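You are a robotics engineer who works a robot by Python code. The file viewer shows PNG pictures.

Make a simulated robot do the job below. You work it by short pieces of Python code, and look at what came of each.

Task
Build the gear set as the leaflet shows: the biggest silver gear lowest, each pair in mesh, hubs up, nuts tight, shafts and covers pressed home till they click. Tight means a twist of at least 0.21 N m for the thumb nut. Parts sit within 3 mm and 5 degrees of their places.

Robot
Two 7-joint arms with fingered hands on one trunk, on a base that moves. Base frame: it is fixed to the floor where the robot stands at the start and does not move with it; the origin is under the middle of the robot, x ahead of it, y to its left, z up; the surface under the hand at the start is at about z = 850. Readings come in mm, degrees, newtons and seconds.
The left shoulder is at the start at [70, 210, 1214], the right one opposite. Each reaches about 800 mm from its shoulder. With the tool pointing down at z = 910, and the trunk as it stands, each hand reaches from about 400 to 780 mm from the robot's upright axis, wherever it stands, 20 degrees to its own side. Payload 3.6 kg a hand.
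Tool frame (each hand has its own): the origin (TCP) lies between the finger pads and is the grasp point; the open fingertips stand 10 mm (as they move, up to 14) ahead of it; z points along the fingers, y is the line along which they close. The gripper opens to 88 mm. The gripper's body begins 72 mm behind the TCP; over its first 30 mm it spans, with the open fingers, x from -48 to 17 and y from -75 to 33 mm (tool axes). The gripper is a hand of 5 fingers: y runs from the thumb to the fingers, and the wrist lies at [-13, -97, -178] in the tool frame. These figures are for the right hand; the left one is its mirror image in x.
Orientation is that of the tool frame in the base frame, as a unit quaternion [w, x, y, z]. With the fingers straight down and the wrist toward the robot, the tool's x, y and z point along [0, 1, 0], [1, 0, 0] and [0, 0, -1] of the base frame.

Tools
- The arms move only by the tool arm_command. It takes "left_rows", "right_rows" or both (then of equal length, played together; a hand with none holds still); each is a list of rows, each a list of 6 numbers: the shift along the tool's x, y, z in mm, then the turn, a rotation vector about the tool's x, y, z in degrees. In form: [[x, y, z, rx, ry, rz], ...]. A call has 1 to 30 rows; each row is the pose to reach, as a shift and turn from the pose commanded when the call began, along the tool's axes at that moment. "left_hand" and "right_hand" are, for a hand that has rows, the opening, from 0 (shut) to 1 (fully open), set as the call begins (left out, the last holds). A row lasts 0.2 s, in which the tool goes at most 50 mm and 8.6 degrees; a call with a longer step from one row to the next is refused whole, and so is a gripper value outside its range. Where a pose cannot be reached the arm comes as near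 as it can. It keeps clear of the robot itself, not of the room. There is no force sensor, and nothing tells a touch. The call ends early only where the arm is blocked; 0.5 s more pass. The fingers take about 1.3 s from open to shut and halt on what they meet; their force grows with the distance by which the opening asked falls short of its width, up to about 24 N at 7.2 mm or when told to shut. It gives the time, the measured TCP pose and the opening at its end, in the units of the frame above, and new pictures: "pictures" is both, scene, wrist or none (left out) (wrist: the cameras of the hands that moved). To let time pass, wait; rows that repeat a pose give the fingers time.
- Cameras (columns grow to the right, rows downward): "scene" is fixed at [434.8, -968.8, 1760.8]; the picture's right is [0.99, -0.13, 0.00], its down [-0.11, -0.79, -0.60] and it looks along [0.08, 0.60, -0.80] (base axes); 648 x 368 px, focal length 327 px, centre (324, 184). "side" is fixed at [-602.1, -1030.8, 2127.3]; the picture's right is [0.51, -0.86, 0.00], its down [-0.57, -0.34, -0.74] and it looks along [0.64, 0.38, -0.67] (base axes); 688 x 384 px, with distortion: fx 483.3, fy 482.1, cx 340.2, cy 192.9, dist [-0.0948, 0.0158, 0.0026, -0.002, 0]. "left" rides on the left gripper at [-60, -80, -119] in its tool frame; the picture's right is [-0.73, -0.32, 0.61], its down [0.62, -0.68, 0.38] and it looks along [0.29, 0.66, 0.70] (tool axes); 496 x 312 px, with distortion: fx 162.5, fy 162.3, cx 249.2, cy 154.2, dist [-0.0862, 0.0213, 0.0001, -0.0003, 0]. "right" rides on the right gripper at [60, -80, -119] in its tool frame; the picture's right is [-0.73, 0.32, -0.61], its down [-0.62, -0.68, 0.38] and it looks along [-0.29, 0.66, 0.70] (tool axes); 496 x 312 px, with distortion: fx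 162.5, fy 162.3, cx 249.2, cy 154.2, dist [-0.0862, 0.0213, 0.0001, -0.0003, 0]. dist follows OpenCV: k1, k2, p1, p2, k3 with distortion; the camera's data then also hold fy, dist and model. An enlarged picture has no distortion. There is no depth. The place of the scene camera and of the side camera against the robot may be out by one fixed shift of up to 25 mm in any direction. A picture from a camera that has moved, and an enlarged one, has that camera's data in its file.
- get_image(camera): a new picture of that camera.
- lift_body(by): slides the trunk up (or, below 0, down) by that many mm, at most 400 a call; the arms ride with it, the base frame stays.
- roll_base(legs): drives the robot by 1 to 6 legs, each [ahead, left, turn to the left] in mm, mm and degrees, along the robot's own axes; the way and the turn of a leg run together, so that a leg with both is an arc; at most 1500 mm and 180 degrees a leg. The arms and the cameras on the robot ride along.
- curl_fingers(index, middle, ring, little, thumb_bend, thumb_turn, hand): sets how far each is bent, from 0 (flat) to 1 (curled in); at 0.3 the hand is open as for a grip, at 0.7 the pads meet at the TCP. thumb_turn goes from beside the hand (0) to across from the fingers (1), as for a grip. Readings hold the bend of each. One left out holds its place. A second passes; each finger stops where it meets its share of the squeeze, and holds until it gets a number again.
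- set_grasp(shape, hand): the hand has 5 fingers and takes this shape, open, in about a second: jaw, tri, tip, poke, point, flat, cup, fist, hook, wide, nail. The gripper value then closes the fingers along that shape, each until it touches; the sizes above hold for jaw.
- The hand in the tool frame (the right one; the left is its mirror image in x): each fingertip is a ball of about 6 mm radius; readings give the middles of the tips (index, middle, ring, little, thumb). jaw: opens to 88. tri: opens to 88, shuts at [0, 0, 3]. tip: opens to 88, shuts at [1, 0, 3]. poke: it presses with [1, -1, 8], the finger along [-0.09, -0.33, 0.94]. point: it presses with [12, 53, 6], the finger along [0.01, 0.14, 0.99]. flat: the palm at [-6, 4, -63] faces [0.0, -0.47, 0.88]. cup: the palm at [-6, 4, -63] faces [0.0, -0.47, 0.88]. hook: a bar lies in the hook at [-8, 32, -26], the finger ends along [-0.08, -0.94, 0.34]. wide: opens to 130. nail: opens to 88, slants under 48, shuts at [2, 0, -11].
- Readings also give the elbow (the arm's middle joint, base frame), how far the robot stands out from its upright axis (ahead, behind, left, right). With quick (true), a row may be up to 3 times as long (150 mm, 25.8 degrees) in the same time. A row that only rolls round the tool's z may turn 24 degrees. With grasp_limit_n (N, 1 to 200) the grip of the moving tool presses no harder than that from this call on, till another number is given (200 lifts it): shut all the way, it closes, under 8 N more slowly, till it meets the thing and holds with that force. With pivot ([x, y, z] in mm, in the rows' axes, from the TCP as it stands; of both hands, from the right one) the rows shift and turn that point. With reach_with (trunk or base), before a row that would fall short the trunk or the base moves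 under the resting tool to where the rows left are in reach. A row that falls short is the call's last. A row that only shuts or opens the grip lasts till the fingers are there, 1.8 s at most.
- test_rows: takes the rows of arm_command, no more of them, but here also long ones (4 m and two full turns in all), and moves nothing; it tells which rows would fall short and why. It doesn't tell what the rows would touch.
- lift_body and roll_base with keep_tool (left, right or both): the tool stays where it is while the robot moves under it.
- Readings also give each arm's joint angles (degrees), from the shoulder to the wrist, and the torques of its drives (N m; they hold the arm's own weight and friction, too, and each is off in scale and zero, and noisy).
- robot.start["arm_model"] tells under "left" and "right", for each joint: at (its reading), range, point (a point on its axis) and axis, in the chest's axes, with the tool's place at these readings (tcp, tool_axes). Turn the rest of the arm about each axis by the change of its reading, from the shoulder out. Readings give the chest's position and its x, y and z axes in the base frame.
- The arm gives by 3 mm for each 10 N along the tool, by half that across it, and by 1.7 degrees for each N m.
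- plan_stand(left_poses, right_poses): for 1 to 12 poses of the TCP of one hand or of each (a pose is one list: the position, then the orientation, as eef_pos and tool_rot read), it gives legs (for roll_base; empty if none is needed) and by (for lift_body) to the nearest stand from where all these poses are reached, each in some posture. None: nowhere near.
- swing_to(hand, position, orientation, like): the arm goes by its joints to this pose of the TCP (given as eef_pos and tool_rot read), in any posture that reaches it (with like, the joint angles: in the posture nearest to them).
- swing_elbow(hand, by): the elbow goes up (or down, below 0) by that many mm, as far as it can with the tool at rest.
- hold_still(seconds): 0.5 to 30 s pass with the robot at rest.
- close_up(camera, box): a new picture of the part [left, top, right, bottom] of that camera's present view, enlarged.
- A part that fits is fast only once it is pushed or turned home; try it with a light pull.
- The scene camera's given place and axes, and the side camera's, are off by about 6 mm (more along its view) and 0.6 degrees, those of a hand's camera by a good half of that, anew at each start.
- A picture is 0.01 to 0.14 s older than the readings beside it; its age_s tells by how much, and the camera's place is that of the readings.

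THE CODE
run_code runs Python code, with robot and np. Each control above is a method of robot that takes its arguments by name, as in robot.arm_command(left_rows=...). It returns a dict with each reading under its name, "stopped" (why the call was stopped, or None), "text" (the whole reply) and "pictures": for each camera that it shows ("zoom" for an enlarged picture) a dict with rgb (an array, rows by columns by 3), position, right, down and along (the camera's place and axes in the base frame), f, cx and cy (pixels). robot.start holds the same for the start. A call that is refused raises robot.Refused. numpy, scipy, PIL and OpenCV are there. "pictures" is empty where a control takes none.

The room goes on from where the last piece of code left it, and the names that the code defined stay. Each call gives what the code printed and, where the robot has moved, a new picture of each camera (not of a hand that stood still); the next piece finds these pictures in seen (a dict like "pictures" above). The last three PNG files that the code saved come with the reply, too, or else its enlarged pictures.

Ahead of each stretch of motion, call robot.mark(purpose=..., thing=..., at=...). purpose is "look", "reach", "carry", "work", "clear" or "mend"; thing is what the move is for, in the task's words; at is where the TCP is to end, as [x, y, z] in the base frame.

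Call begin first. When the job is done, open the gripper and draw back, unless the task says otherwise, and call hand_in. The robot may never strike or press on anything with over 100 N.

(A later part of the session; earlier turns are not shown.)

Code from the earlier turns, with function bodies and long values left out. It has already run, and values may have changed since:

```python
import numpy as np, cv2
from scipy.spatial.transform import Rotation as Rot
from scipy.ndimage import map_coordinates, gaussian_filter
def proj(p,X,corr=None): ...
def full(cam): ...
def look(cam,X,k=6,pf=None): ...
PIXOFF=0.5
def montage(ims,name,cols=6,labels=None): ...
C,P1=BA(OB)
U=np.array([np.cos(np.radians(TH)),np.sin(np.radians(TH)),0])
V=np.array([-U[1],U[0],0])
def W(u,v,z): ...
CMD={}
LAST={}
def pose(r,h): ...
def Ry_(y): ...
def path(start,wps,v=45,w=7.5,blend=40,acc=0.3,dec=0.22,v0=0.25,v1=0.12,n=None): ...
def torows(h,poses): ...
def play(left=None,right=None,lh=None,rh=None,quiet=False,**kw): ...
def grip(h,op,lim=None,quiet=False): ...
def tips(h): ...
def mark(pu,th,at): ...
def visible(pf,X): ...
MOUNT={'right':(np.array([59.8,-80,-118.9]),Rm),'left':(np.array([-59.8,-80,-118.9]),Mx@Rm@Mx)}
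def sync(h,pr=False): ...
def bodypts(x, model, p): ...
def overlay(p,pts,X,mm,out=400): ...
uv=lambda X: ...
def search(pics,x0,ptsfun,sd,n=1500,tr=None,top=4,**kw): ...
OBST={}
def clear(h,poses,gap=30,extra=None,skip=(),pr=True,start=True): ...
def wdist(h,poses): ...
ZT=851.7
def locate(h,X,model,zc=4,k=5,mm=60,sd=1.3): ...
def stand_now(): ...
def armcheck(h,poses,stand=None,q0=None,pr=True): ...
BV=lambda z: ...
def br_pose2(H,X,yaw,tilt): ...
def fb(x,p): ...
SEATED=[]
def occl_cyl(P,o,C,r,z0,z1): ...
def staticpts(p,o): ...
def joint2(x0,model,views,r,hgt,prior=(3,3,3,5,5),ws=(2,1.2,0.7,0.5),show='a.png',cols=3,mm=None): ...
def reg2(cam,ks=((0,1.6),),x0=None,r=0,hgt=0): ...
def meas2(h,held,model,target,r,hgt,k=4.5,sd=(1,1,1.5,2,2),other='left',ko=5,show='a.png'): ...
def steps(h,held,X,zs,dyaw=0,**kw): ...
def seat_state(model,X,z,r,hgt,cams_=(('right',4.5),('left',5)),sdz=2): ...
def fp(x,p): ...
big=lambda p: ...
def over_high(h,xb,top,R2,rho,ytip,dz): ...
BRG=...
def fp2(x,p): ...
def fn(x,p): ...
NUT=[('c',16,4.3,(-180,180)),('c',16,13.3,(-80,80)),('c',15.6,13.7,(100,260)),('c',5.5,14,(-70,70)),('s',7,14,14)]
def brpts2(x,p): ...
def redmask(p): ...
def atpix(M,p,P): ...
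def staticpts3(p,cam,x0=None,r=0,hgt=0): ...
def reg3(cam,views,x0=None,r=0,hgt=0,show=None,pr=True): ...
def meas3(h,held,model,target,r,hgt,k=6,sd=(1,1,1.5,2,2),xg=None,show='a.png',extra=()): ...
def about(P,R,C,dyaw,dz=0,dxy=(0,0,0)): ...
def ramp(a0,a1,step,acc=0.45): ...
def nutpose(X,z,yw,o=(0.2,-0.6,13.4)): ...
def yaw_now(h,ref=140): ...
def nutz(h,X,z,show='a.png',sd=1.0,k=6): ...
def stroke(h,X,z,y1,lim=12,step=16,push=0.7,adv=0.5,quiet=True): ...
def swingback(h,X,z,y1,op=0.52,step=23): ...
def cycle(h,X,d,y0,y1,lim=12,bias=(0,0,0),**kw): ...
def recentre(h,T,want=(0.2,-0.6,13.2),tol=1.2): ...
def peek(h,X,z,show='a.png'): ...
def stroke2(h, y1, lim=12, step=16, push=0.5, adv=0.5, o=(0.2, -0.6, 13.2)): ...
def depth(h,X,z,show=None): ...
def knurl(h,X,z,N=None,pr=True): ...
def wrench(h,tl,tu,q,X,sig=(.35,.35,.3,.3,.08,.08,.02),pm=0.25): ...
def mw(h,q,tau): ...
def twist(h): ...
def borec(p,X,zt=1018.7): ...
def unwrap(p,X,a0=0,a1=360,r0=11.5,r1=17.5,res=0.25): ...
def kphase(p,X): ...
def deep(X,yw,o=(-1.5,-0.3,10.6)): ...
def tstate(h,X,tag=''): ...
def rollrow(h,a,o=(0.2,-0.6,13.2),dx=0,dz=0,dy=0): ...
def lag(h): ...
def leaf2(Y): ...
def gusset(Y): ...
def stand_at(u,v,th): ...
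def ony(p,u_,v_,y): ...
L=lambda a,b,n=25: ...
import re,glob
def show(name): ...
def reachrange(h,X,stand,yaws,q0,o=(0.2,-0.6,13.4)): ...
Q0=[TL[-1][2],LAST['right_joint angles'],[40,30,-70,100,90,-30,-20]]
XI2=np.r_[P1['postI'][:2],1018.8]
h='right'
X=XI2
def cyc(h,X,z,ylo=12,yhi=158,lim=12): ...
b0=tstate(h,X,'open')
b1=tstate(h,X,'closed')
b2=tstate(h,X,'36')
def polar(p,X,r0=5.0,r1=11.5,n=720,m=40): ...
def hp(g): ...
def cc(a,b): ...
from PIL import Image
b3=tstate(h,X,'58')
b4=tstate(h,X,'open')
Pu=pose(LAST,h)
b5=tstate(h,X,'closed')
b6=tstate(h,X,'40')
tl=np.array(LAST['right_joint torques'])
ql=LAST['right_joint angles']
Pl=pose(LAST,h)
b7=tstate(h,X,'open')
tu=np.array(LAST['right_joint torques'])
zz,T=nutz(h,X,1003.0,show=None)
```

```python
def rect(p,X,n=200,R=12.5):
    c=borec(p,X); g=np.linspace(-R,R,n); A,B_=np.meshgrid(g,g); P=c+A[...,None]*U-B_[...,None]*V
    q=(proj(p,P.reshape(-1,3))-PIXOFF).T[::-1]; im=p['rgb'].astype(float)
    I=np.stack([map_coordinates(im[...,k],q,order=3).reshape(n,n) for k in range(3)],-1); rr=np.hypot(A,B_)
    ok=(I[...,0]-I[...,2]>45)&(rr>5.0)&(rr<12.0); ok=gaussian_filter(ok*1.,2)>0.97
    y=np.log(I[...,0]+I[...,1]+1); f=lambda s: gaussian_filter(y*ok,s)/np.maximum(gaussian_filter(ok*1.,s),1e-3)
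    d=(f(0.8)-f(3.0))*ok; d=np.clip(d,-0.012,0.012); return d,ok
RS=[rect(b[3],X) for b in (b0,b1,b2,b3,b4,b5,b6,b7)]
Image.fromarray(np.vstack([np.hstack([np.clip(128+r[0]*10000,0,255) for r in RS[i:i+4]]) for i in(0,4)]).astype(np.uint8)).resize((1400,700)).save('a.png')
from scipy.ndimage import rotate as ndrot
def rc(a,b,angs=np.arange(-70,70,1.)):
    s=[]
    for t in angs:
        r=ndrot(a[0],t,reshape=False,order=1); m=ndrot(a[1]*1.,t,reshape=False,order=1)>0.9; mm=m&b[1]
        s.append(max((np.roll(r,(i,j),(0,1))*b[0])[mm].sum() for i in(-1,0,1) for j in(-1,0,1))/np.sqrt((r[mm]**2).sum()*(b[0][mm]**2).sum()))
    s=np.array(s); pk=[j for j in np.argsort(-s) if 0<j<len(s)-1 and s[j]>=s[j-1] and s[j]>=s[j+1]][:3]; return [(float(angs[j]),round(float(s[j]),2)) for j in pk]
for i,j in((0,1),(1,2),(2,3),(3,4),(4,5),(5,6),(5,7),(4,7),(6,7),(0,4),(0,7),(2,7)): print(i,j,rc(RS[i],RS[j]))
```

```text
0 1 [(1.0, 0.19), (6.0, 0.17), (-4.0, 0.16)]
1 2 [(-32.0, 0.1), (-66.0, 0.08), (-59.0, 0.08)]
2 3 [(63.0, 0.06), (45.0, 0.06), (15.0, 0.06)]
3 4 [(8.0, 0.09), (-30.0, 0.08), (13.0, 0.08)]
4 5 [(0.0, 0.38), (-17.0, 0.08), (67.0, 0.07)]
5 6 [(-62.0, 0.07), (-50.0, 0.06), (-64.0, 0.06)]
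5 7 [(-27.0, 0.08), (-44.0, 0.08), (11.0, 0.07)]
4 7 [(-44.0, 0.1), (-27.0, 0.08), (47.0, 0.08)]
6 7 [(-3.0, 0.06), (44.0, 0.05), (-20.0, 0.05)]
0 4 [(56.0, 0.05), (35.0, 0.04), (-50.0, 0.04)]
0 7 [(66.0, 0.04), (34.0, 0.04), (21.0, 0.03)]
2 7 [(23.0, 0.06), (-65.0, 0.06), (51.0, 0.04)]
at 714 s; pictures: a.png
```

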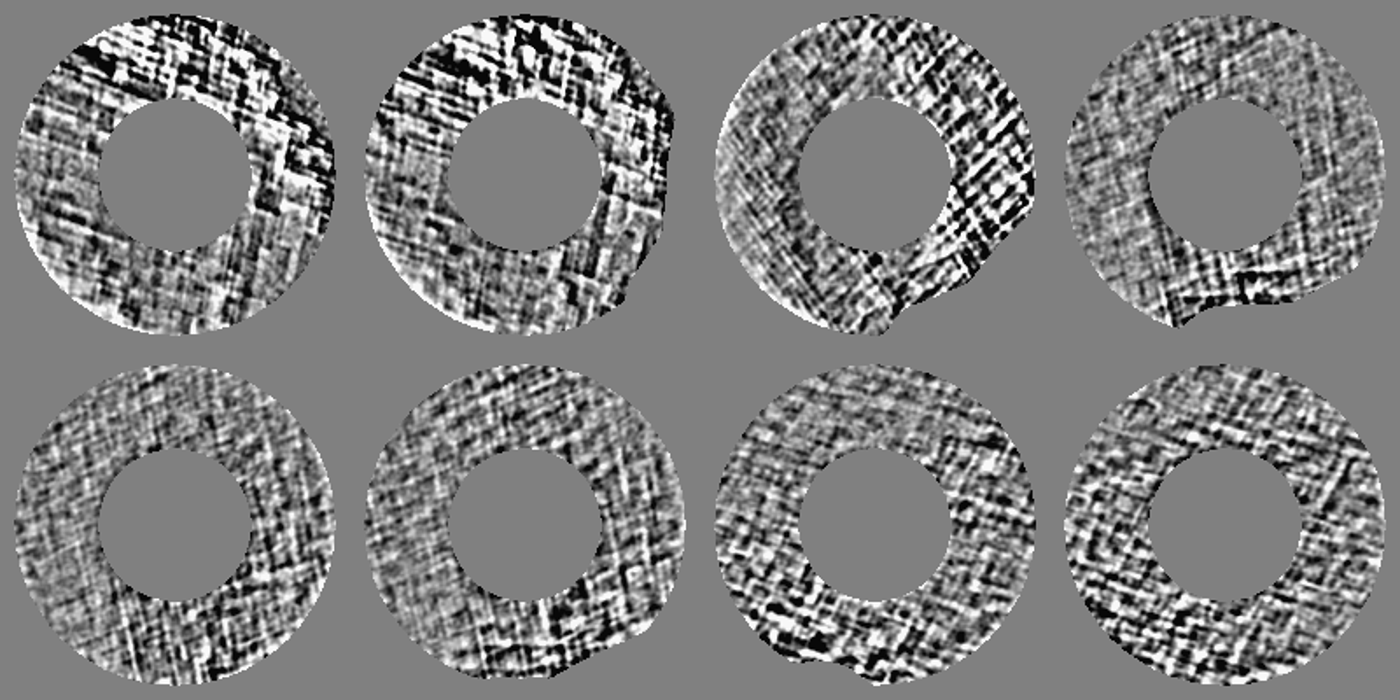

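```python
swingback(h,X,1002.2,138); lag(h); zz,T=nutz(h,X,1003.0,show=None); print(depth(h,X,zz)); c0=tstate(h,X,'open')
recentre(h,T,(0.5,-0.6,12.0),tol=0.7); grip(h,0,lim=200,quiet=True); c1=tstate(h,X,'closed'); lag(h)
play(right=[rollrow('right',a,o=(0,-0.5,12)) for a in(9,21)],quiet=True); c2=tstate(h,X,'21'); lag(h); print(LAST['right_joint torques'])
```

```text
meas-cmd [-0.3 -0.9 -0.1] [ 0.31 -0.28  0.13]
nut z 1003.38 off [-0.02 -0.33] (131, 146) in tool [ 1.63 -0.57 12.37]
(-0.08, 556)
open yaw 137.8 twist -0.06 Mw [-0.48  0.03 -0.01] phase 7.54 nut x -2.2 [[7.6, 27.4, 3.2], [-7.5, 29.6, 4.7], [-0.6, -29.1, 2.9]] 45.3 [0.34, 0.26, 0.01]
closed yaw 137.7 twist -0.02 Mw [-0.66  0.27 -0.1 ] phase 7.58 nut x 0.2 [[7.3, 16.1, 2.8], [-10.4, 14.4, 3.6], [-1.2, -17.9, 2.4]] 18.6 [0.62, 0.17, 0.08]
    meas-cmd [-0.6 -0.7  0.5] [-0.08 -0.    0.03]
21 yaw 117.1 twist 0.15 Mw [-0.8  -0.39  0.47] phase 6.67 nut x 0.6 [[8.4, 14.1, 3.0], [-9.7, 12.8, 2.8], [-7.0, -16.9, 0.6]] 17.4 [-0.02, 0.98, 0.14]
    meas-cmd [-0.1 -0.2  0.8] [-0.25 -0.16 -0.29]
[15.0, 1.66, 7.07, -1.19, -0.02, 0.98, 0.14]
at 720 s; pictures: scene, right, side, 2956_zoom.png, 2960_zoom.png, 2963_zoom.png
```

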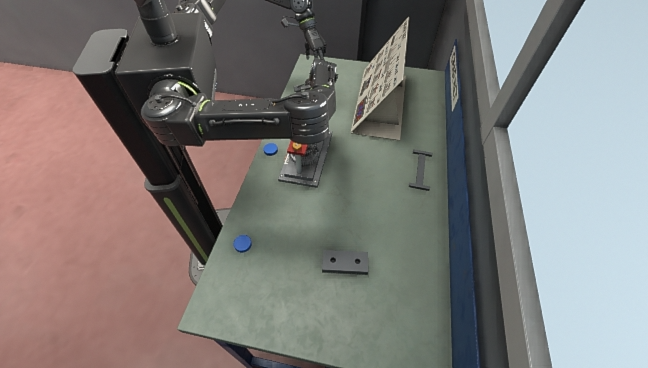

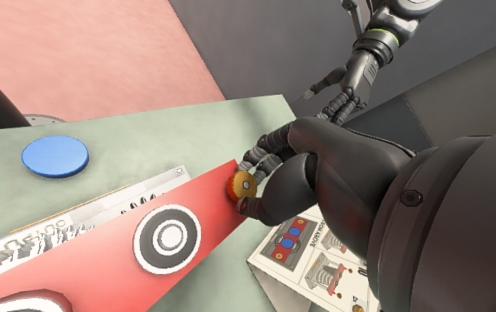

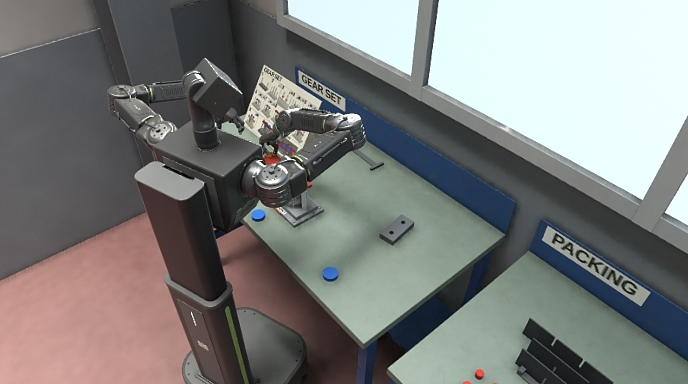

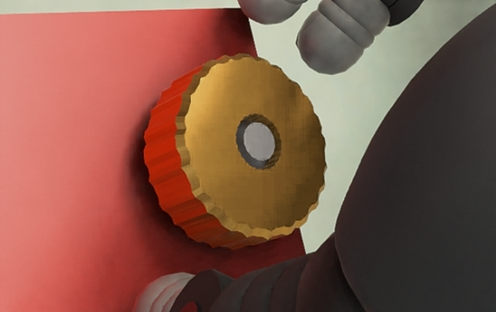

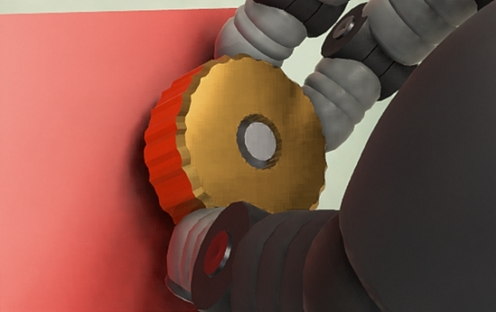

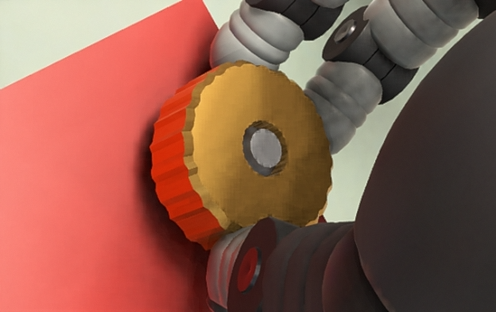

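```python
play(right=[rollrow('right',a,o=(0,9,12)) for a in(4,9)],quiet=True); c3=tstate(h,X,'30'); lag(h); print(LAST['right_joint torques'])
```

```text
30 yaw 108.3 twist 0.20 Mw [-0.83  0.68 -0.12] phase 0.84 nut x -0.2 [[7.9, 13.5, 3.1], [-9.7, 12.8, 2.8], [-7.3, -17.0, 2.5]] 16.4 [0.66, 0.74, 0.32]
    meas-cmd [-1.8  0.   0.8] [-0.24 -0.34 -0.58]
[13.31, -1.59, 6.34, 1.95, 0.66, 0.74, 0.32]
at 721 s; pictures: scene, right, side, 2967_zoom.png
```

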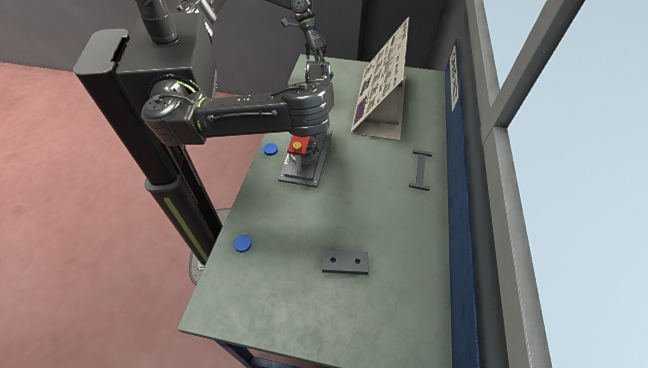

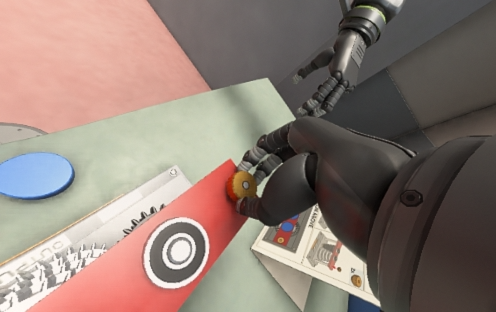

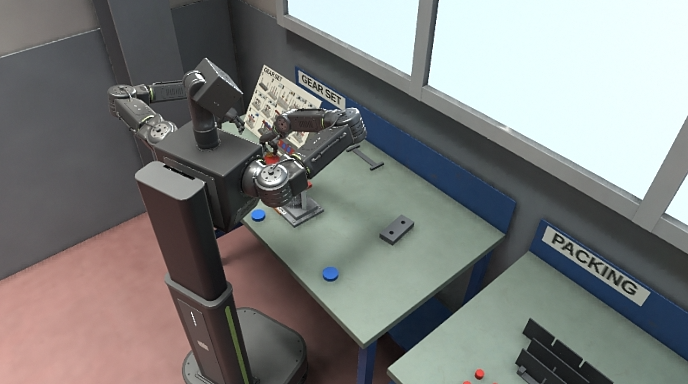

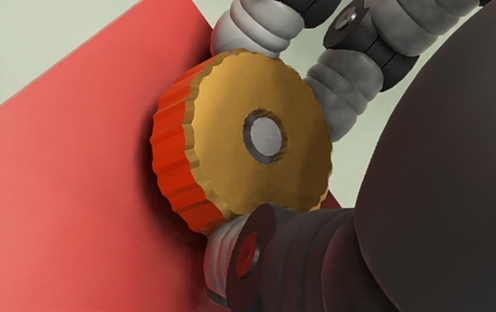

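```python
play(right=[rollrow('right',a,o=(0,3,12)) for a in(5,12)],quiet=True); c4=tstate(h,X,'42'); lag(h); print(LAST['right_joint torques'])
```

```text
42 yaw 96.2 twist 0.15 Mw [ 2.16 -1.06  0.66] phase 14.49 nut x -2.1 [[6.3, 9.0, 1.1], [-8.6, 10.0, 2.1], [11.9, 10.6, -10.1]] 14.0 [-0.25, -2.47, -0.11]
    meas-cmd [1.6 4.2 1.1] [-0.06  0.16 -0.4 ]
[15.17, 8.01, 2.37, -2.38, -0.25, -2.47, -0.11]
at 723 s; pictures: scene, right, side, 2971_zoom.png
```

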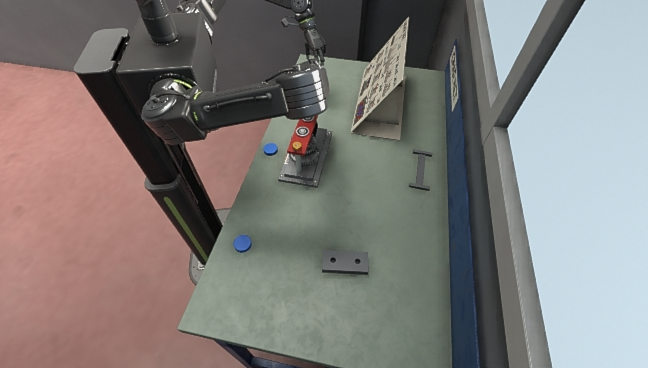

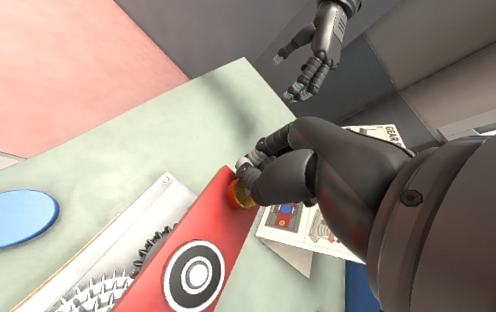

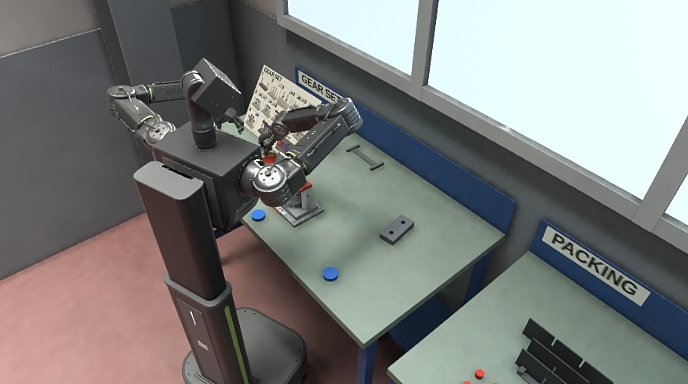

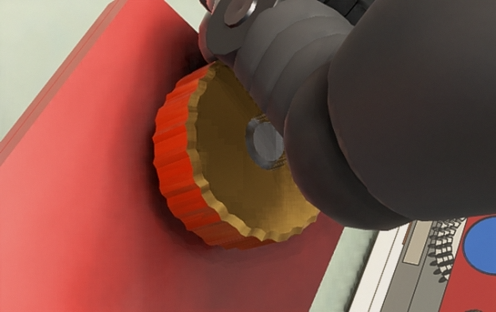

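```python
P,R=CMD[h]; mark('clear','second thumb nut',P+[0,0,24])
play(right=[(P+[0,0,z],R) for z in(0.5,4,11,19,24)],rh=0,grasp_limit_n=3); print(tips(h)[[0,1,4]].tolist(),LAST['right_joint torques']); lag(h)
```

```text
right t 724.9 uvz [ 515.91  119.15 1038.2 ] yaw 95.82 tilt [ 0.55 -0.35] | meas-cmd [-0.55 -1.16 -1.16] [-0.13 -0.11  0.06] gap 5.8 q [ 109   15 -116  109   89  -30   20] 
[[8.4, 8.5, 3.5], [-6.9, 6.3, 2.4], [-0.4, -10.2, 1.6]] [13.79, 1.99, 5.99, -1.26, -0.15, 0.51, 0.06]
    meas-cmd [ 0.7 -1.1  1.2] [ 0.14 -0.1  -0.06]
at 725 s; pictures: scene, right, side
```

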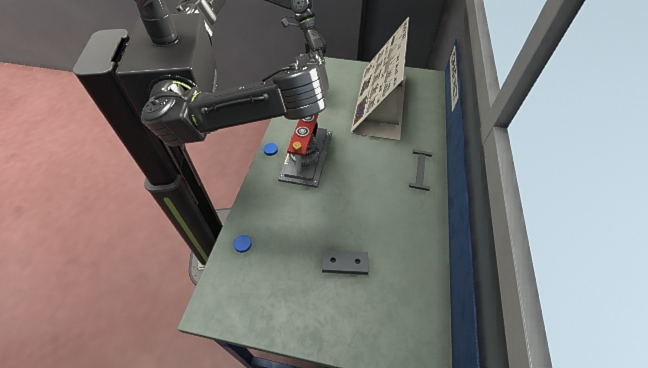

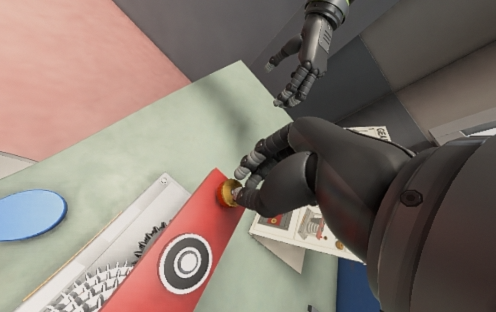

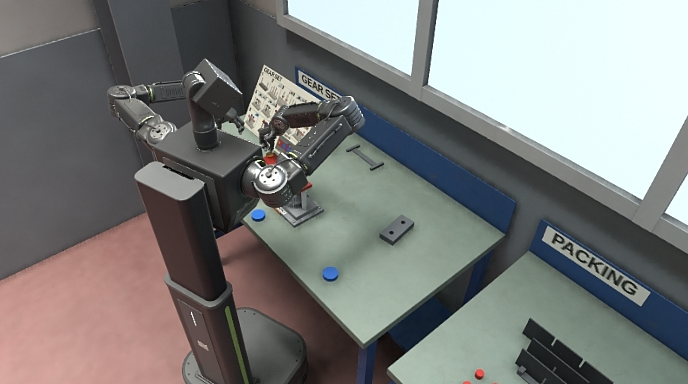

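```python
sync(h); p=look(h,np.r_[X[:2],1014],6); print(kphase(p,X)); print([kphase(b[3],X)[:2] for b in(c0,c1,c2,c3,c4)])
ims=[p['rgb']]
for cam in('left','scene'):
    q=look(cam,np.r_[X[:2],1014],6); ims.append(q['rgb'])
montage(ims,'a.png',3)
Image.fromarray(np.vstack([unwrap(pp,X,90,330,10.5,15.5)[::2] for pp in (c0[3],c1[3],c2[3],c3[3],c4[3],p)])).save('b.png')
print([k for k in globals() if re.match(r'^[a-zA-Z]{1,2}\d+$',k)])
```

```text
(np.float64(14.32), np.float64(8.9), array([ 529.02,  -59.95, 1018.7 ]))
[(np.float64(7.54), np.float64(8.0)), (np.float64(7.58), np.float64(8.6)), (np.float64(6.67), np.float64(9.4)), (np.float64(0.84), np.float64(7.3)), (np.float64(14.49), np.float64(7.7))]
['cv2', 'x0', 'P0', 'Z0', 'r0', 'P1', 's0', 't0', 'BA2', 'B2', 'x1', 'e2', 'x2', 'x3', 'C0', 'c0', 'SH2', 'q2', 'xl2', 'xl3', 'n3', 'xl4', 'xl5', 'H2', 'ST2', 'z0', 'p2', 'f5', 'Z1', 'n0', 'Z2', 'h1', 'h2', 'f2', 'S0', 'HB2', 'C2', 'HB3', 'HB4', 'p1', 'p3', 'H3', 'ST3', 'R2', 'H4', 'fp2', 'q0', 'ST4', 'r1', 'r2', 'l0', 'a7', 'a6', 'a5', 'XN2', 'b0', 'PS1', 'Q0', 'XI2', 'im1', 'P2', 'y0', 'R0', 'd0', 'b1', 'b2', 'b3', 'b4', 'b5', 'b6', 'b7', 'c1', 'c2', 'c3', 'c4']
at 725 s; pictures: a.png, b.png
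```

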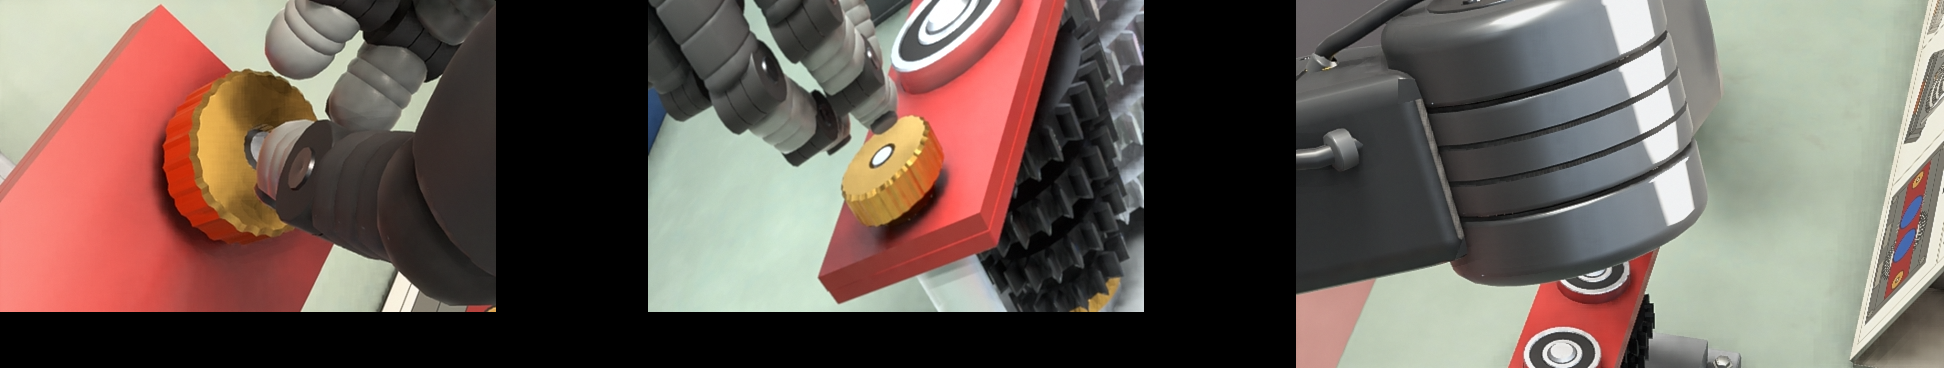

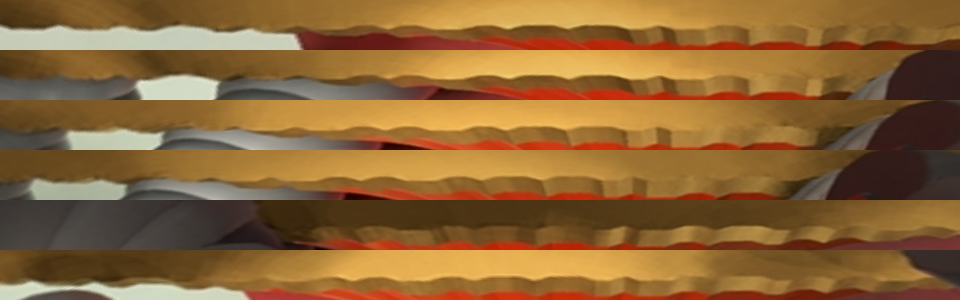

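```python
import os
fs=sorted(glob.glob('/workdir/runs/start0/*'),key=os.path.getmtime)
print(len(fs)); print([os.path.basename(f) for f in fs[-110:]])
print(b3[3].keys())
```

```text
24
['now.json', 'printed.txt', 'lib1.py', 'lib2.py', 'lib3.py', 'lib4.py', 'lib5.py', 'lib6.py', 'lib7.py', 'lib8.py', 'lib9.py', 'lib10.py', 'lib11.py', 'lib12.py', 'lib13.py', 'lib14.py', 'lib15.py', 'lib16.py', 'lib17.py', 'c.png', 'lib18.py', 'pics', 'a.png', 'b.png']
dict_keys(['position', 'right', 'down', 'along', 'f', 'cx', 'cy', 'age_s', 'rgb', 'cam'])
at 725 s; pictures: none, as the robot has not moved
```

```python
fs=sorted(os.listdir('/workdir/runs/start0/pics')); print(len(fs)); print([f for f in fs if f[:4].isdigit() and 2885<=int(f[:4])<=2980])
im=Image.open('/workdir/runs/start0/pics/2909_zoom.png'); print(im.info)
```

```text
6428
['2885_zoom.json', '2885_zoom.png', '2886_right.json', '2886_right.png', '2887_zoom.json', '2887_zoom.png', '2888_left.json', '2888_left.png', '2888_right.json', '2888_right.png', '2888_scene.json', '2888_scene.png', '2888_side.json', '2888_side.png', '2891_right.json', '2891_right.png', '2892_zoom.json', '2892_zoom.png', '2894_right.json', '2894_right.png', '2895_zoom.json', '2895_zoom.png', '2896_left.json', '2896_left.png', '2896_right.json', '2896_right.png', '2896_scene.json', '2896_scene.png', '2896_side.json', '2896_side.png', '2898_right.json', '2898_right.png', '2899_zoom.json', '2899_zoom.png', '2900_left.json', '2900_left.png', '2900_right.json', '2900_right.png', '2900_scene.json', '2900_scene.png', '2900_side.json', '2900_side.png', '2901_right.json', '2901_right.png', '2902_right.json', '2902_right.png', '2903_right.json', '2903_right.png', '2904_right.json', '2904_right.png', '2905_right.json', '2905_right.png', '2906_right.json',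 '2906_right.png', '2908_right.json', '2908_right.png', '2909_zoom.json', '2909_zoom.png', '2910_right.json', '2910_right.png', '2911_right.json', '2911_right.png', '2912_right.json', '2912_right.png', '2913_right.json', '2913_right.png', '2914_right.json', '2914_right.png', '2915_right.json', '2915_right.png', '2916_left.json', '2916_left.png', '2916_right.json', '2916_right.png', '2916_scene.json', '2916_scene.png', '2916_side.json', '2916_side.png', '2917_right.json', '2917_right.png', '2918_right.json', '2918_right.png', '2919_zoom.json', '2919_zoom.png', '2920_right.json', '2920_right.png', '2921_right.json', '2921_right.png', '2922_zoom.json', '2922_zoom.png', '2923_right.json', '2923_right.png', '2924_zoom.json', '2924_zoom.png', '2926_right.json', '2926_right.png', '2927_zoom.json', '2927_zoom.png', '2929_right.json', '2929_right.png', '2930_zoom.json', '2930_zoom.png', '2931_left.json', '2931_left.png', '2931_right.json', '2931_right.png', '2931_scene.json', '2931_scene.png', '2931_side.json', '2931_side.png', '2933_right.json', '2933_right.png', '2934_zoom.json', '2934_zoom.png', '2935_right.json', '2935_right.png', '2936_right.json', '2936_right.png', '2937_zoom.json', '2937_zoom.png', '2938_zoom.json', '2938_zoom.png', '2939_right.json', '2939_right.png', '2940_right.json', '2940_right.png', '2941_zoom.json', '2941_zoom.png', '2942_right.json', '2942_right.png', '2943_zoom.json', '2943_zoom.png', '2944_left.json', '2944_left.png', '2944_right.json', '2944_right.png', '2944_scene.json', '2944_scene.png', '2944_side.json', '2944_side.png', '2946_right.json', '2946_right.png', '2947_right.json', '2947_right.png', '2948_zoom.json', '2948_zoom.png', '2949_zoom.json', '2949_zoom.png', '2950_right.json', '2950_right.png', '2951_right.json', '2951_right.png', '2952_zoom.json',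 '2952_zoom.png', '2953_right.json', '2953_right.png', '2954_zoom.json', '2954_zoom.png', '2955_right.json', '2955_right.png', '2956_zoom.json', '2956_zoom.png', '2959_right.json', '2959_right.png', '2960_zoom.json', '2960_zoom.png', '2962_right.json', '2962_right.png', '2963_zoom.json', '2963_zoom.png', '2964_left.json', '2964_left.png', '2964_right.json', '2964_right.png', '2964_scene.json', '2964_scene.png', '2964_side.json', '2964_side.png', '2966_right.json', '2966_right.png', '2967_zoom.json', '2967_zoom.png', '2968_left.json', '2968_left.png', '2968_right.json', '2968_right.png', '2968_scene.json', '2968_scene.png', '2968_side.json', '2968_side.png', '2970_right.json', '2970_right.png', '2971_zoom.json', '2971_zoom.png', '2972_left.json', '2972_left.png', '2972_right.json', '2972_right.png', '2972_scene.json', '2972_scene.png', '2972_side.json', '2972_side.png', '2974_left.json', '2974_left.png', '2974_right.json', '2974_right.png', '2974_scene.json', '2974_scene.png', '2974_side.json', '2974_side.png', '2975_right.json', '2975_right.png', '2976_right.json', '2976_right.png', '2977_zoom.json', '2977_zoom.png', '2978_left.json', '2978_left.png', '2979_zoom.json', '2979_zoom.png', '2980_scene.json', '2980_scene.png']
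{}
at 725 s; pictures: none, as the robot has not moved
```

```python
import json,cv2
from scipy.optimize import least_squares
D='/workdir/runs/start0/pics/'
def load(ns):
    ims=[np.array(Image.open(D+f'{n}_right.png').convert('RGB')).astype(np.float32) for n in ns]; j=json.load(open(D+f'{ns[0]}_right.json')); return np.mean(ims,0),j
IA,jA=load(range(2901,2907)); IB,jB=load(range(2910,2916)); print(jA)
def springback(IA,jA,IB,jB,show='a.png'):
    ga,gb=[cv2.cvtColor(np.clip(I,0,255).astype(np.uint8),cv2.COLOR_RGB2GRAY) for I in(IA,IB)]
    gb=np.clip(gb*(ga[:,:200].mean()/gb[:,:200].mean()),0,255).astype(np.uint8)
    mask=np.full(ga.shape,255,np.uint8); cv2.fillPoly(mask,[np.array([[215,135],[290,105],[380,115],[496,120],[496,312],[355,312],[355,225],[290,235],[255,245],[215,240]])],0)
    pa=cv2.goodFeaturesToTrack(ga,250,0.01,6,mask=mask); pb,stt,_=cv2.calcOpticalFlowPyrLK(ga,gb,pa,None,winSize=(11,11),maxLevel=1,criteria=(3,50,0.001)); ok=stt[:,0]==1; pa,pb=pa[ok,0],pb[ok,0]
    Km=np.array([[162.5,0,249.2],[0,162.3,154.2],[0,0,1]]); dist=np.array([-0.0862,0.0213,0.0001,-0.0003,0])
    na,nb=[cv2.undistortPointsIter(p[:,None].astype(float),Km,dist,None,None,(3,50,1e-9))[:,0] for p in(pa,pb)]
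    o=np.array(jA['position']); Rc=np.array([jA['right'],jA['down'],jA['along']]).T; d=np.c_[na,np.ones(len(na))]@Rc.T; Xs=[]
    for dd in d:
        ts=[2500/np.linalg.norm(dd)]
        for z,(u0,u1,v0,v1) in((1006,(487,550,-108,140)),(875,(440,600,-120,150)),(852,(328,1020,-700,700))):
            t=(z-o[2])/dd[2]; a=uv(o+t*dd)
            if t>0 and u0<a[0]<u1 and v0<a[1]<v1: ts.append(t)
        n=W(266,0,-149); t=(W(654,0,852)-o)@n/(dd@n); a=uv(o+t*dd)
        if t>0 and 170<a[1]<594 and 852<a[2]<1118: ts.append(t)
        Xs.append(o+min(ts)*dd)
    Xs=np.array(Xs); Rt=Rc@MOUNT['right'][1].T; Pt=o-Rt@MOUNT['right'][0]
    def f(x):
        R=Rt@Rot.from_rotvec(np.radians(x[3:])).as_matrix(); P=Pt+Rt@x[:3]; Y=(Xs-(P+R@MOUNT['right'][0]))@(R@MOUNT['right'][1]); return ((Y[:,:2]/Y[:,2:]-nb)*162).ravel()
    s=least_squares(f,np.zeros(6),loss='cauchy',f_scale=0.15); sd=np.sqrt(np.diag(np.linalg.inv(s.jac.T@s.jac)))*0.15
    print(len(pa),'shift',s.x[:3].round(2),'turn',s.x[3:].round(3),'sd',sd.round(3),'med res',np.median(np.abs(s.fun)).round(3))
    return s.x
x=springback(IA,jA,IB,jB); print('torque',x[5]/1.7)
IA2,jA2=load([2929,2931]); IB2,jB2=load([2933,2935,2936]); x=springback(IA2,jA2,IB2,jB2)
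```

```text
{'position': [434.5, -95.0, 1132.5], 'right': [0.7843, -0.1074, 0.6109], 'down': [0.1742, -0.9071, -0.3831], 'along': [0.5953, 0.407, -0.6928], 'f': 162.5, 'cx': 249.2, 'cy': 154.2, 'fy': 162.3, 'dist': [-0.0862, 0.0213, 0.0001, -0.0003, 0], 'model': 'radial', 'age_s': 0.043}
203 shift [-1.29  0.39 -0.13] turn [0.04 0.02 0.29] sd [0.04 0.02 0.07 0.01 0.01 0.01] med res 0.141
torque 0.16872476783756052
250 shift [ 3.36 -1.56 -0.43] turn [ 0.05 -0.04 -0.26] sd [0.06 0.03 0.07 0.01 0.02 0.01] med res 0.074
at 725 s; pictures: none, as the robot has not moved
```

```python
SEATED.append((np.r_[XI2[:2],1002.7],14.5,1002.7,1018.8,None)); print(SEATED[-2:]); OBST['nutI']=('cyl',XI2.copy(),14.5,1019); print(OBST['nutO'],OBST['brgO'],OBST['bridge'])
print(NUT,BRG)
show('locate'); show('bodypts'); show('fit_part'); show('bodysearch'); show('staticpts3'); show('seat_state'); show('handpts')
ims=[look('left',P1['cov1']-[0,0,6],6)['rgb'],look('right',P1['cov1']-[0,0,6],4)['rgb'],look('scene',P1['cov2']-[0,0,6],8)['rgb'],look('side',P1['cov2']-[0,0,6],8)['rgb']]
montage(ims,'a.png',2)
```

```text
[(array([ 458.68, -257.36, 1018.78]), 14.3, 1007.7, 1018.7, None), (array([ 528.91,  -59.49, 1002.7 ]), 14.5, 1002.7, 1018.8, None)]
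('cyl', array([ 458.68, -257.36, 1018.78]), 14.5, 1019) ('cyl', array([ 482.08, -191.4 ,  885.81]), 21, 1011) ('box', [490, -107, 990], [547, 138, 1002.8])
[('c', 16, 4.3, (-180, 180)), ('c', 16, 13.3, (-80, 80)), ('c', 15.6, 13.7, (100, 260)), ('c', 5.5, 14, (-70, 70)), ('s', 7, 14, 14)] [('c', 14, 20.55, (-180, 180)), ('c', 14, 17.9, (-180, 180)), ('c', 14, 10.6, (-180, 180)), ('c', 14, 8.25, (-180, 180)), ('c', 0.5, 21, (-65, 65))]
no locate
#lib 6
no fit_part
#lib 8
#lib 15
no seat_state
#lib 9
at 725 s; pictures: a.png
```

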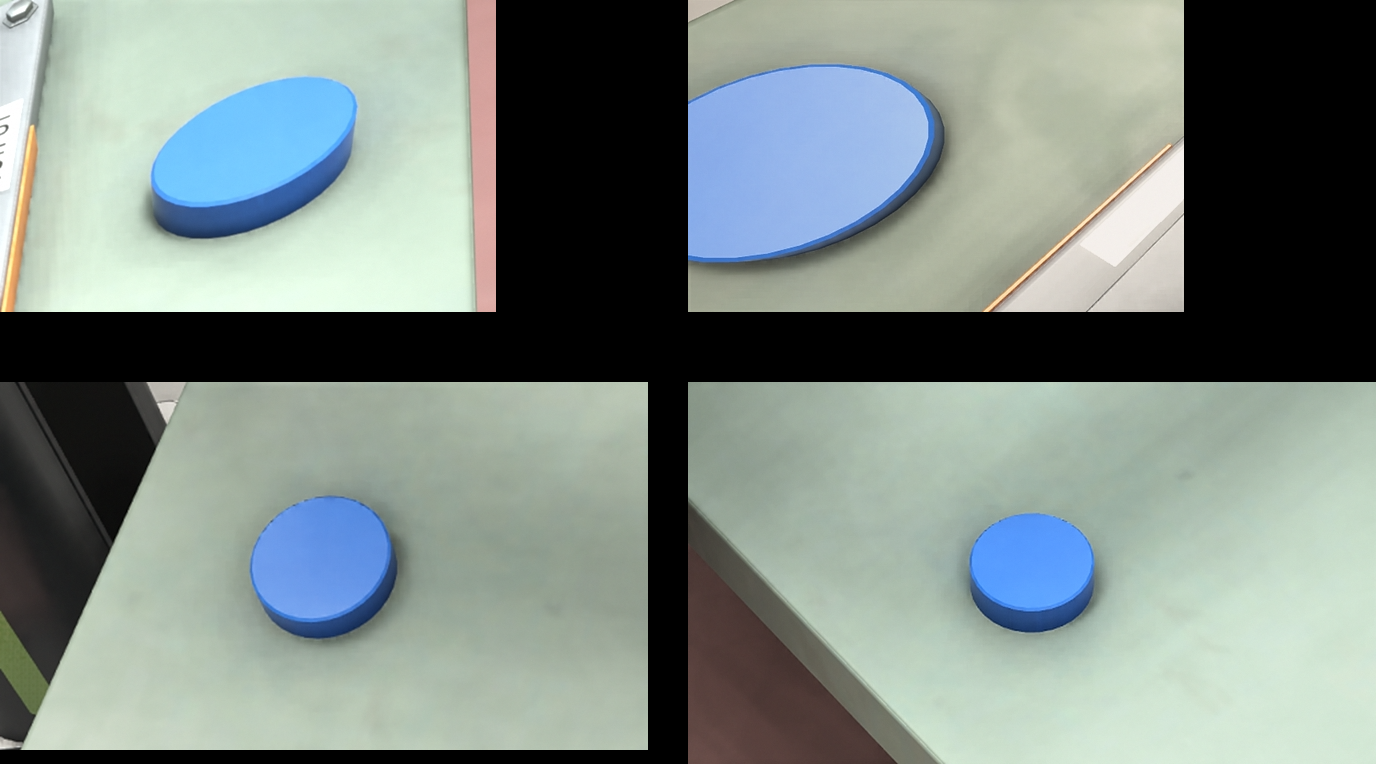

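```python
def covm(r=26,hh=13.6,c=1.0): return [('c',hh,r-c,(-60,60)),('c',hh-c,r,(-75,75)),('c',hh-c*0.5,r-c*0.4,(105,255)),('c',0,r,(-70,70))]
for key,cams in(('cov1',('left','scene','side')),('cov2',('scene','side'))):
    pics=[look(c,P1[key]-[0,0,6],6) for c in cams if visible(full(c),P1[key])]
    x,q=search(pics,np.r_[P1[key][:2],26,13.6],lambda x,p: bodypts(np.r_[x[:2],ZT,0,0],covm(x[2],x[3]),p),[1,1,.5,.6],n=300,prior=[3,3,2,2]); print(key,uv(np.r_[x[:2],0]),x[2:],q)
    if key=='cov1': ims=[overlay(p,bodypts(np.r_[x[:2],ZT,0,0],covm(x[2],x[3]),p)[0],np.r_[x[:2],858],80,400) for p in pics]
L=look('left',W(700,250,930),3)['rgb']; L2=look('left',W(700,420,930),2.5)['rgb']; L3=look('side',W(728,380,985),6)['rgb']
montage(ims,'a.png',3); montage([L,L2,L3],'b.png',2)
```

```text
cov1 [381.32  16.07   0.  ] [25.96 14.22] (140, 282)
cov2 [ 413.6  -371.67    0.  ] [25.89 15.03] (136, 188)
at 725 s; pictures: a.png, b.png
```

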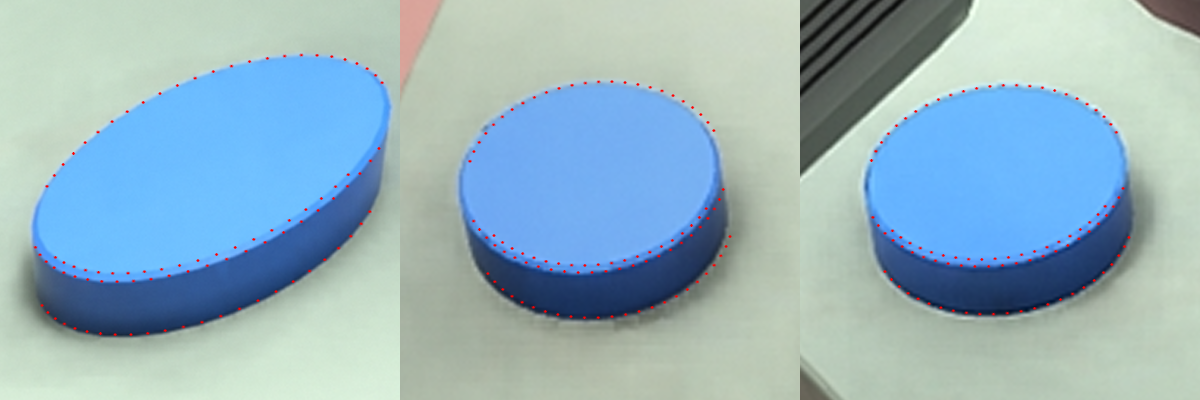

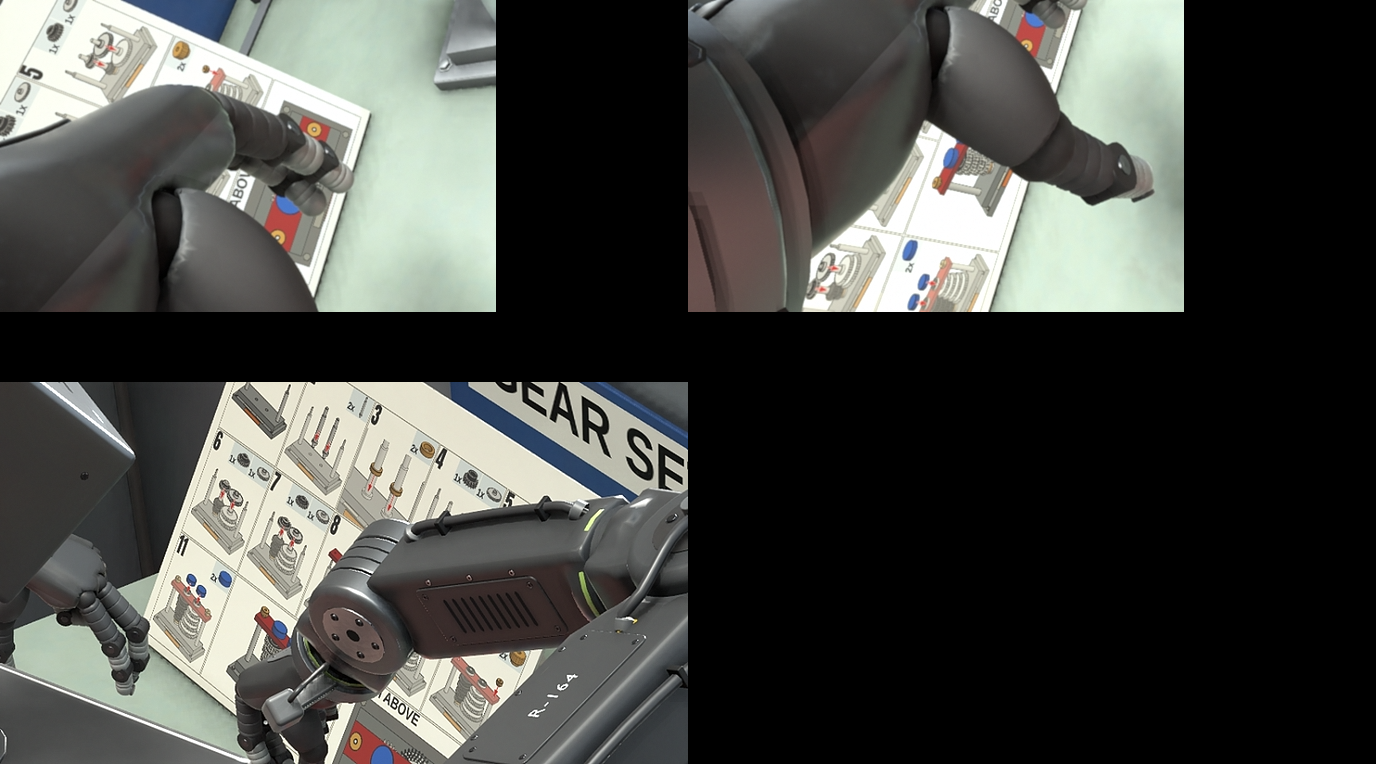

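```python
COV=covm(26,14.3); XC1=W(381.0,15.3,ZT); XC2=W(413.5,-371.8,ZT); h='right'; sync(h)
for yw in(95,110,125):
    Rp=Ry_(yw); G=XC1-Rp@np.array([0,-0.6,12.0]); P,R=CMD[h]
    w=[(P+W(-45,-12,10),R),(G+W(15,20,120),Rp),(G+[0,0,13],Rp)]
    pl=path(CMD[h],w,blend=[30,50],acc=0.25,v0=0.2); print(yw,len(pl)); o=clear(h,pl+[(G,Rp)],66,skip=('table','nutI','postIstud')); armcheck(h,pl)
o=clear(h,pl[:4],66,skip=('table',))
```

```text
95 10
clear: [('brgI', (22.3, 0, [0, -40, 2])), ('shI', (25.4, 0, [0, -40, 2])), ('bridge', (29.4, 0, [0, -40, 2])), ('g3s', (41.3, 10, [-35, -50, -100])), ('g4s', (43.9, 8, [-35, -50, -100]))]
right ik err 0.0 margin 8 arm clear (36, 'bridge', 9) q [ 51.  31. -99. 131.  27. -58.  32.] elbow [ 537. -339. 1071.] reach 301
110 10
clear: [('bridge', (20.1, 10, [-13, -97, -178])), ('brgI', (22.3, 0, [0, -40, 2])), ('shI', (25.4, 0, [0, -40, 2])), ('nutO', (28.0, 10, [-13, -97, -178])), ('g4s', (28.7, 10, [-13, -64, -134]))]
right ik err 0.0 margin 11 arm clear (23, 'bridge', 9) q [ 51.  32. -96. 128.  43. -53.   9.] elbow [ 538. -340. 1074.] reach 317
125 11
clear: [('bridge', (3.3, 11, [-13, -97, -178])), ('brgO', (12.1, 11, [-13, -97, -178])), ('nutO', (13.3, 11, [-13, -97, -178])), ('g4s', (13.4, 11, [-13, -80, -156])), ('shO', (21.2, 11, [-13, -97, -178]))]
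right ik err 0.0 margin 16 arm clear (9, 'nutO', 10) q [ 54.  30. -95. 123.  59. -52. -14.] elbow [ 545. -331. 1081.] reach 336
clear: [('brgI', (22.2, 0, [0, -40, 2])), ('nutI', (24.3, 0, [-8, 40, 3])), ('shI', (25.4, 0, [0, -40, 2])), ('bridge', (29.3, 0, [0, -40, 2])), ('postIstud', (33.1, 0, [-8, 40, 3]))]
at 725 s; pictures: none, as the robot has not moved
```

```python
yw=120; Rp=Ry_(yw); G=XC2-Rp@np.array([0,-0.6,12.0]); P,R=CMD[h]; Rm=Rot.from_matrix([R,Rp]).mean().as_matrix()
w=[(P+W(-8,-25,22),R),(W(450,-190,1050),Rm),(G+W(5,20,75),Rp),(G+[0,0,13],Rp)]
pl=path(CMD[h],w,blend=[20,70,30],acc=0.25,v0=0.2,v=48); print(len(pl)); o=clear(h,pl,66,skip=('table',)); armcheck(h,pl); print(robot.test_rows(right_rows=torows(h,pl))['text'][:200])
st=stand_now(); QL=[LAST['left_joint angles']]
print('left cov1',reachrange('left',XC1,st,range(-140,30,15),QL)); print('left holeI',reachrange('left',np.r_[P1['holeI'][:2],1003],st,range(-140,30,15),QL)); print('right holeO',reachrange('right',np.r_[P1['holeO'][:2],1003],st,range(90,170,10),Q0))
```

```text
16
clear: [('brgI', (23.0, 0, [0, -40, 2])), ('nutI', (23.4, 1, [-8, 40, 3])), ('shI', (25.6, 0, [0, -40, 2])), ('postIstud', (28.8, 1, [-8, 40, 3])), ('bridge', (30.4, 0, [0, -40, 2]))]
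right ik err 58.2 margin 0 arm clear (155, 'table', 15) q [  40.  106.  -98.  128.  118.  -39. -112.] elbow [ 354. -581. 1287.] reach 313
right hand would fall short: row 7, 8, 9, 10, 11, 12, 13, 14, 15, 16 (row 7: joint 4 at its end (1 is at the shoulder); short by 37.0 mm and 1.0 degrees; another posture of the arm reaches the last po
left cov1 [(-140, 21, 375), (-125, 26, 359), (-110, 22, 341), (-95, 18, 322), (-80, 13, 303), (-65, 10, 285), (-50, 6, 270), (-35, 4, 260), (-20, 3, 255), (-5, 0, 257), (10, 5, 264), (25, 7, 277)]
left holeI [(-140, 7, 451), (-125, 11, 435), (-110, 18, 415), (-95, 27, 392), (-80, 28, 367), (-65, 22, 342), (-50, 17, 319), (-35, 12, 299), (-20, 10, 285), (-5, 8, 280), (10, 9, 283), (25, 10, 294)]
right holeO [(90, 12, 297), (100, 16, 313), (110, 19, 329), (120, 23, 346), (130, 27, 362), (140, 26, 378), (150, 20, 393), (160, 15, 407)]
at 725 s; pictures: scene, side
```

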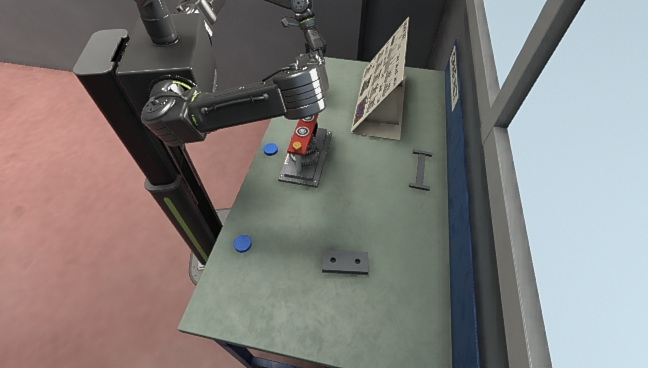

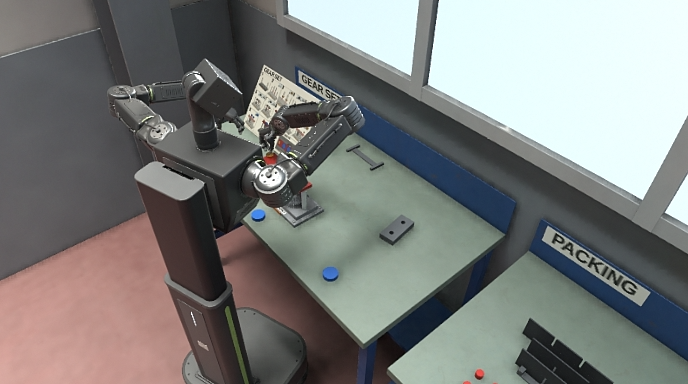

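```python
yw=125; Rp=Ry_(yw); G=XC2-Rp@np.array([0,-0.6,12.0])
w=[(P+W(4,-30,18),Ry_(101)),(W(530,-170,1048),Rp),(G+W(30,25,70),Rp),(G+[0,0,13],Rp)]
pl=path(CMD[h],w,blend=[20,60,25],acc=0.25,v0=0.2,v=48); print(len(pl),wdist(h,pl)); o=clear(h,pl,66,skip=('table',)); armcheck(h,pl); print(robot.test_rows(right_rows=torows(h,pl))['text'][:200])
```

```text
17 (276, 393)
clear: [('nutO', (14.8, 7, [-8, 40, 3])), ('postOstud', (16.8, 7, [-8, 40, 3])), ('nutI', (21.3, 1, [-8, 40, 3])), ('brgI', (22.6, 0, [0, -40, 2])), ('postIstud', (25.1, 2, [-8, 40, 3]))]
right ik err 0.0 margin 8 arm clear (155, 'table', 16) q [  38.  104.  -94.  128.  116.  -41. -113.] elbow [ 361. -580. 1285.] reach 314
every row is in reach
right fingertips at the last pose, as now bent (base frame): [[256.0, -481.0, 871.0], [271.0, -479.0, 871.0], [287.0, -487.0, 921.0], [297.0, -485.0, 926.0], [268.0, -496.0, 872.
at 725 s; pictures: scene, side
```

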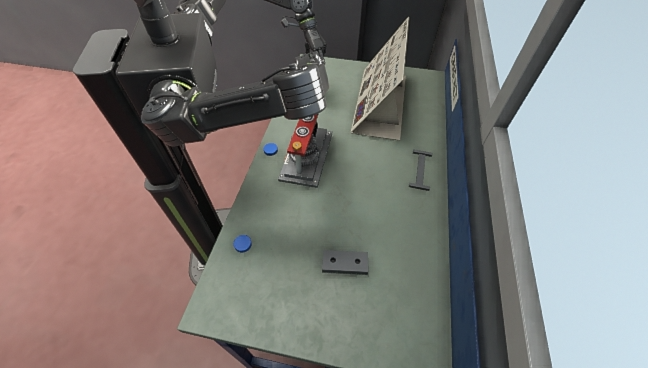

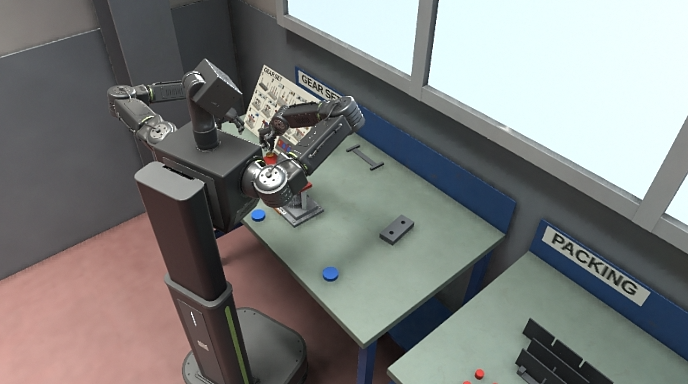

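```python
w=[(P+W(4,-30,20),Ry_(101)),(W(535,-180,1058),Rp),(G+W(30,25,70),Rp),(G+[0,0,14],Rp)]
pl=path(CMD[h],w,blend=[20,55,25],acc=0.25,v0=0.2,v=48); print(len(pl),wdist(h,pl)); o=clear(h,pl,66,skip=('table',)); assert wdist(h,pl)[0]>268
mark('reach','blue cover',G); play(right=pl,rh=0.76,grasp_limit_n=10); sync(h,1)
T=locate(h,XC2,COV,zc=8,k=4,mm=85); print(tips(h)[[0,1,4]].tolist())
```

```text
17 (278, 393)
clear: [('nutI', (22.0, 1, [-8, 40, 3])), ('brgI', (22.7, 0, [0, -40, 2])), ('nutO', (24.3, 7, [-8, 40, 3])), ('shI', (25.4, 0, [0, -40, 2])), ('postOstud', (25.6, 7, [-8, 40, 3]))]
right t 729.6 uvz [ 412.61 -370.68  875.5 ] yaw 125.01 tilt [0.2  0.36] | meas-cmd [-0.54  0.63 -2.2 ] [ 0.36 -0.2   0.  ] gap 67.3 q [  80  108 -128  128  106  -52 -107] 
  read-cam [ 0.51 -0.92  0.08] [-0.11 -0.15  0.05]
part d [-1.32 -1.02  1.29] (73, 94) in tool [ 1.8  -2.68 22.41]
[[7.7, 39.2, 3.4], [-6.8, 39.0, 3.2], [-0.9, -40.5, 3.4]]
at 730 s; pictures: scene, right, side, a.png
```

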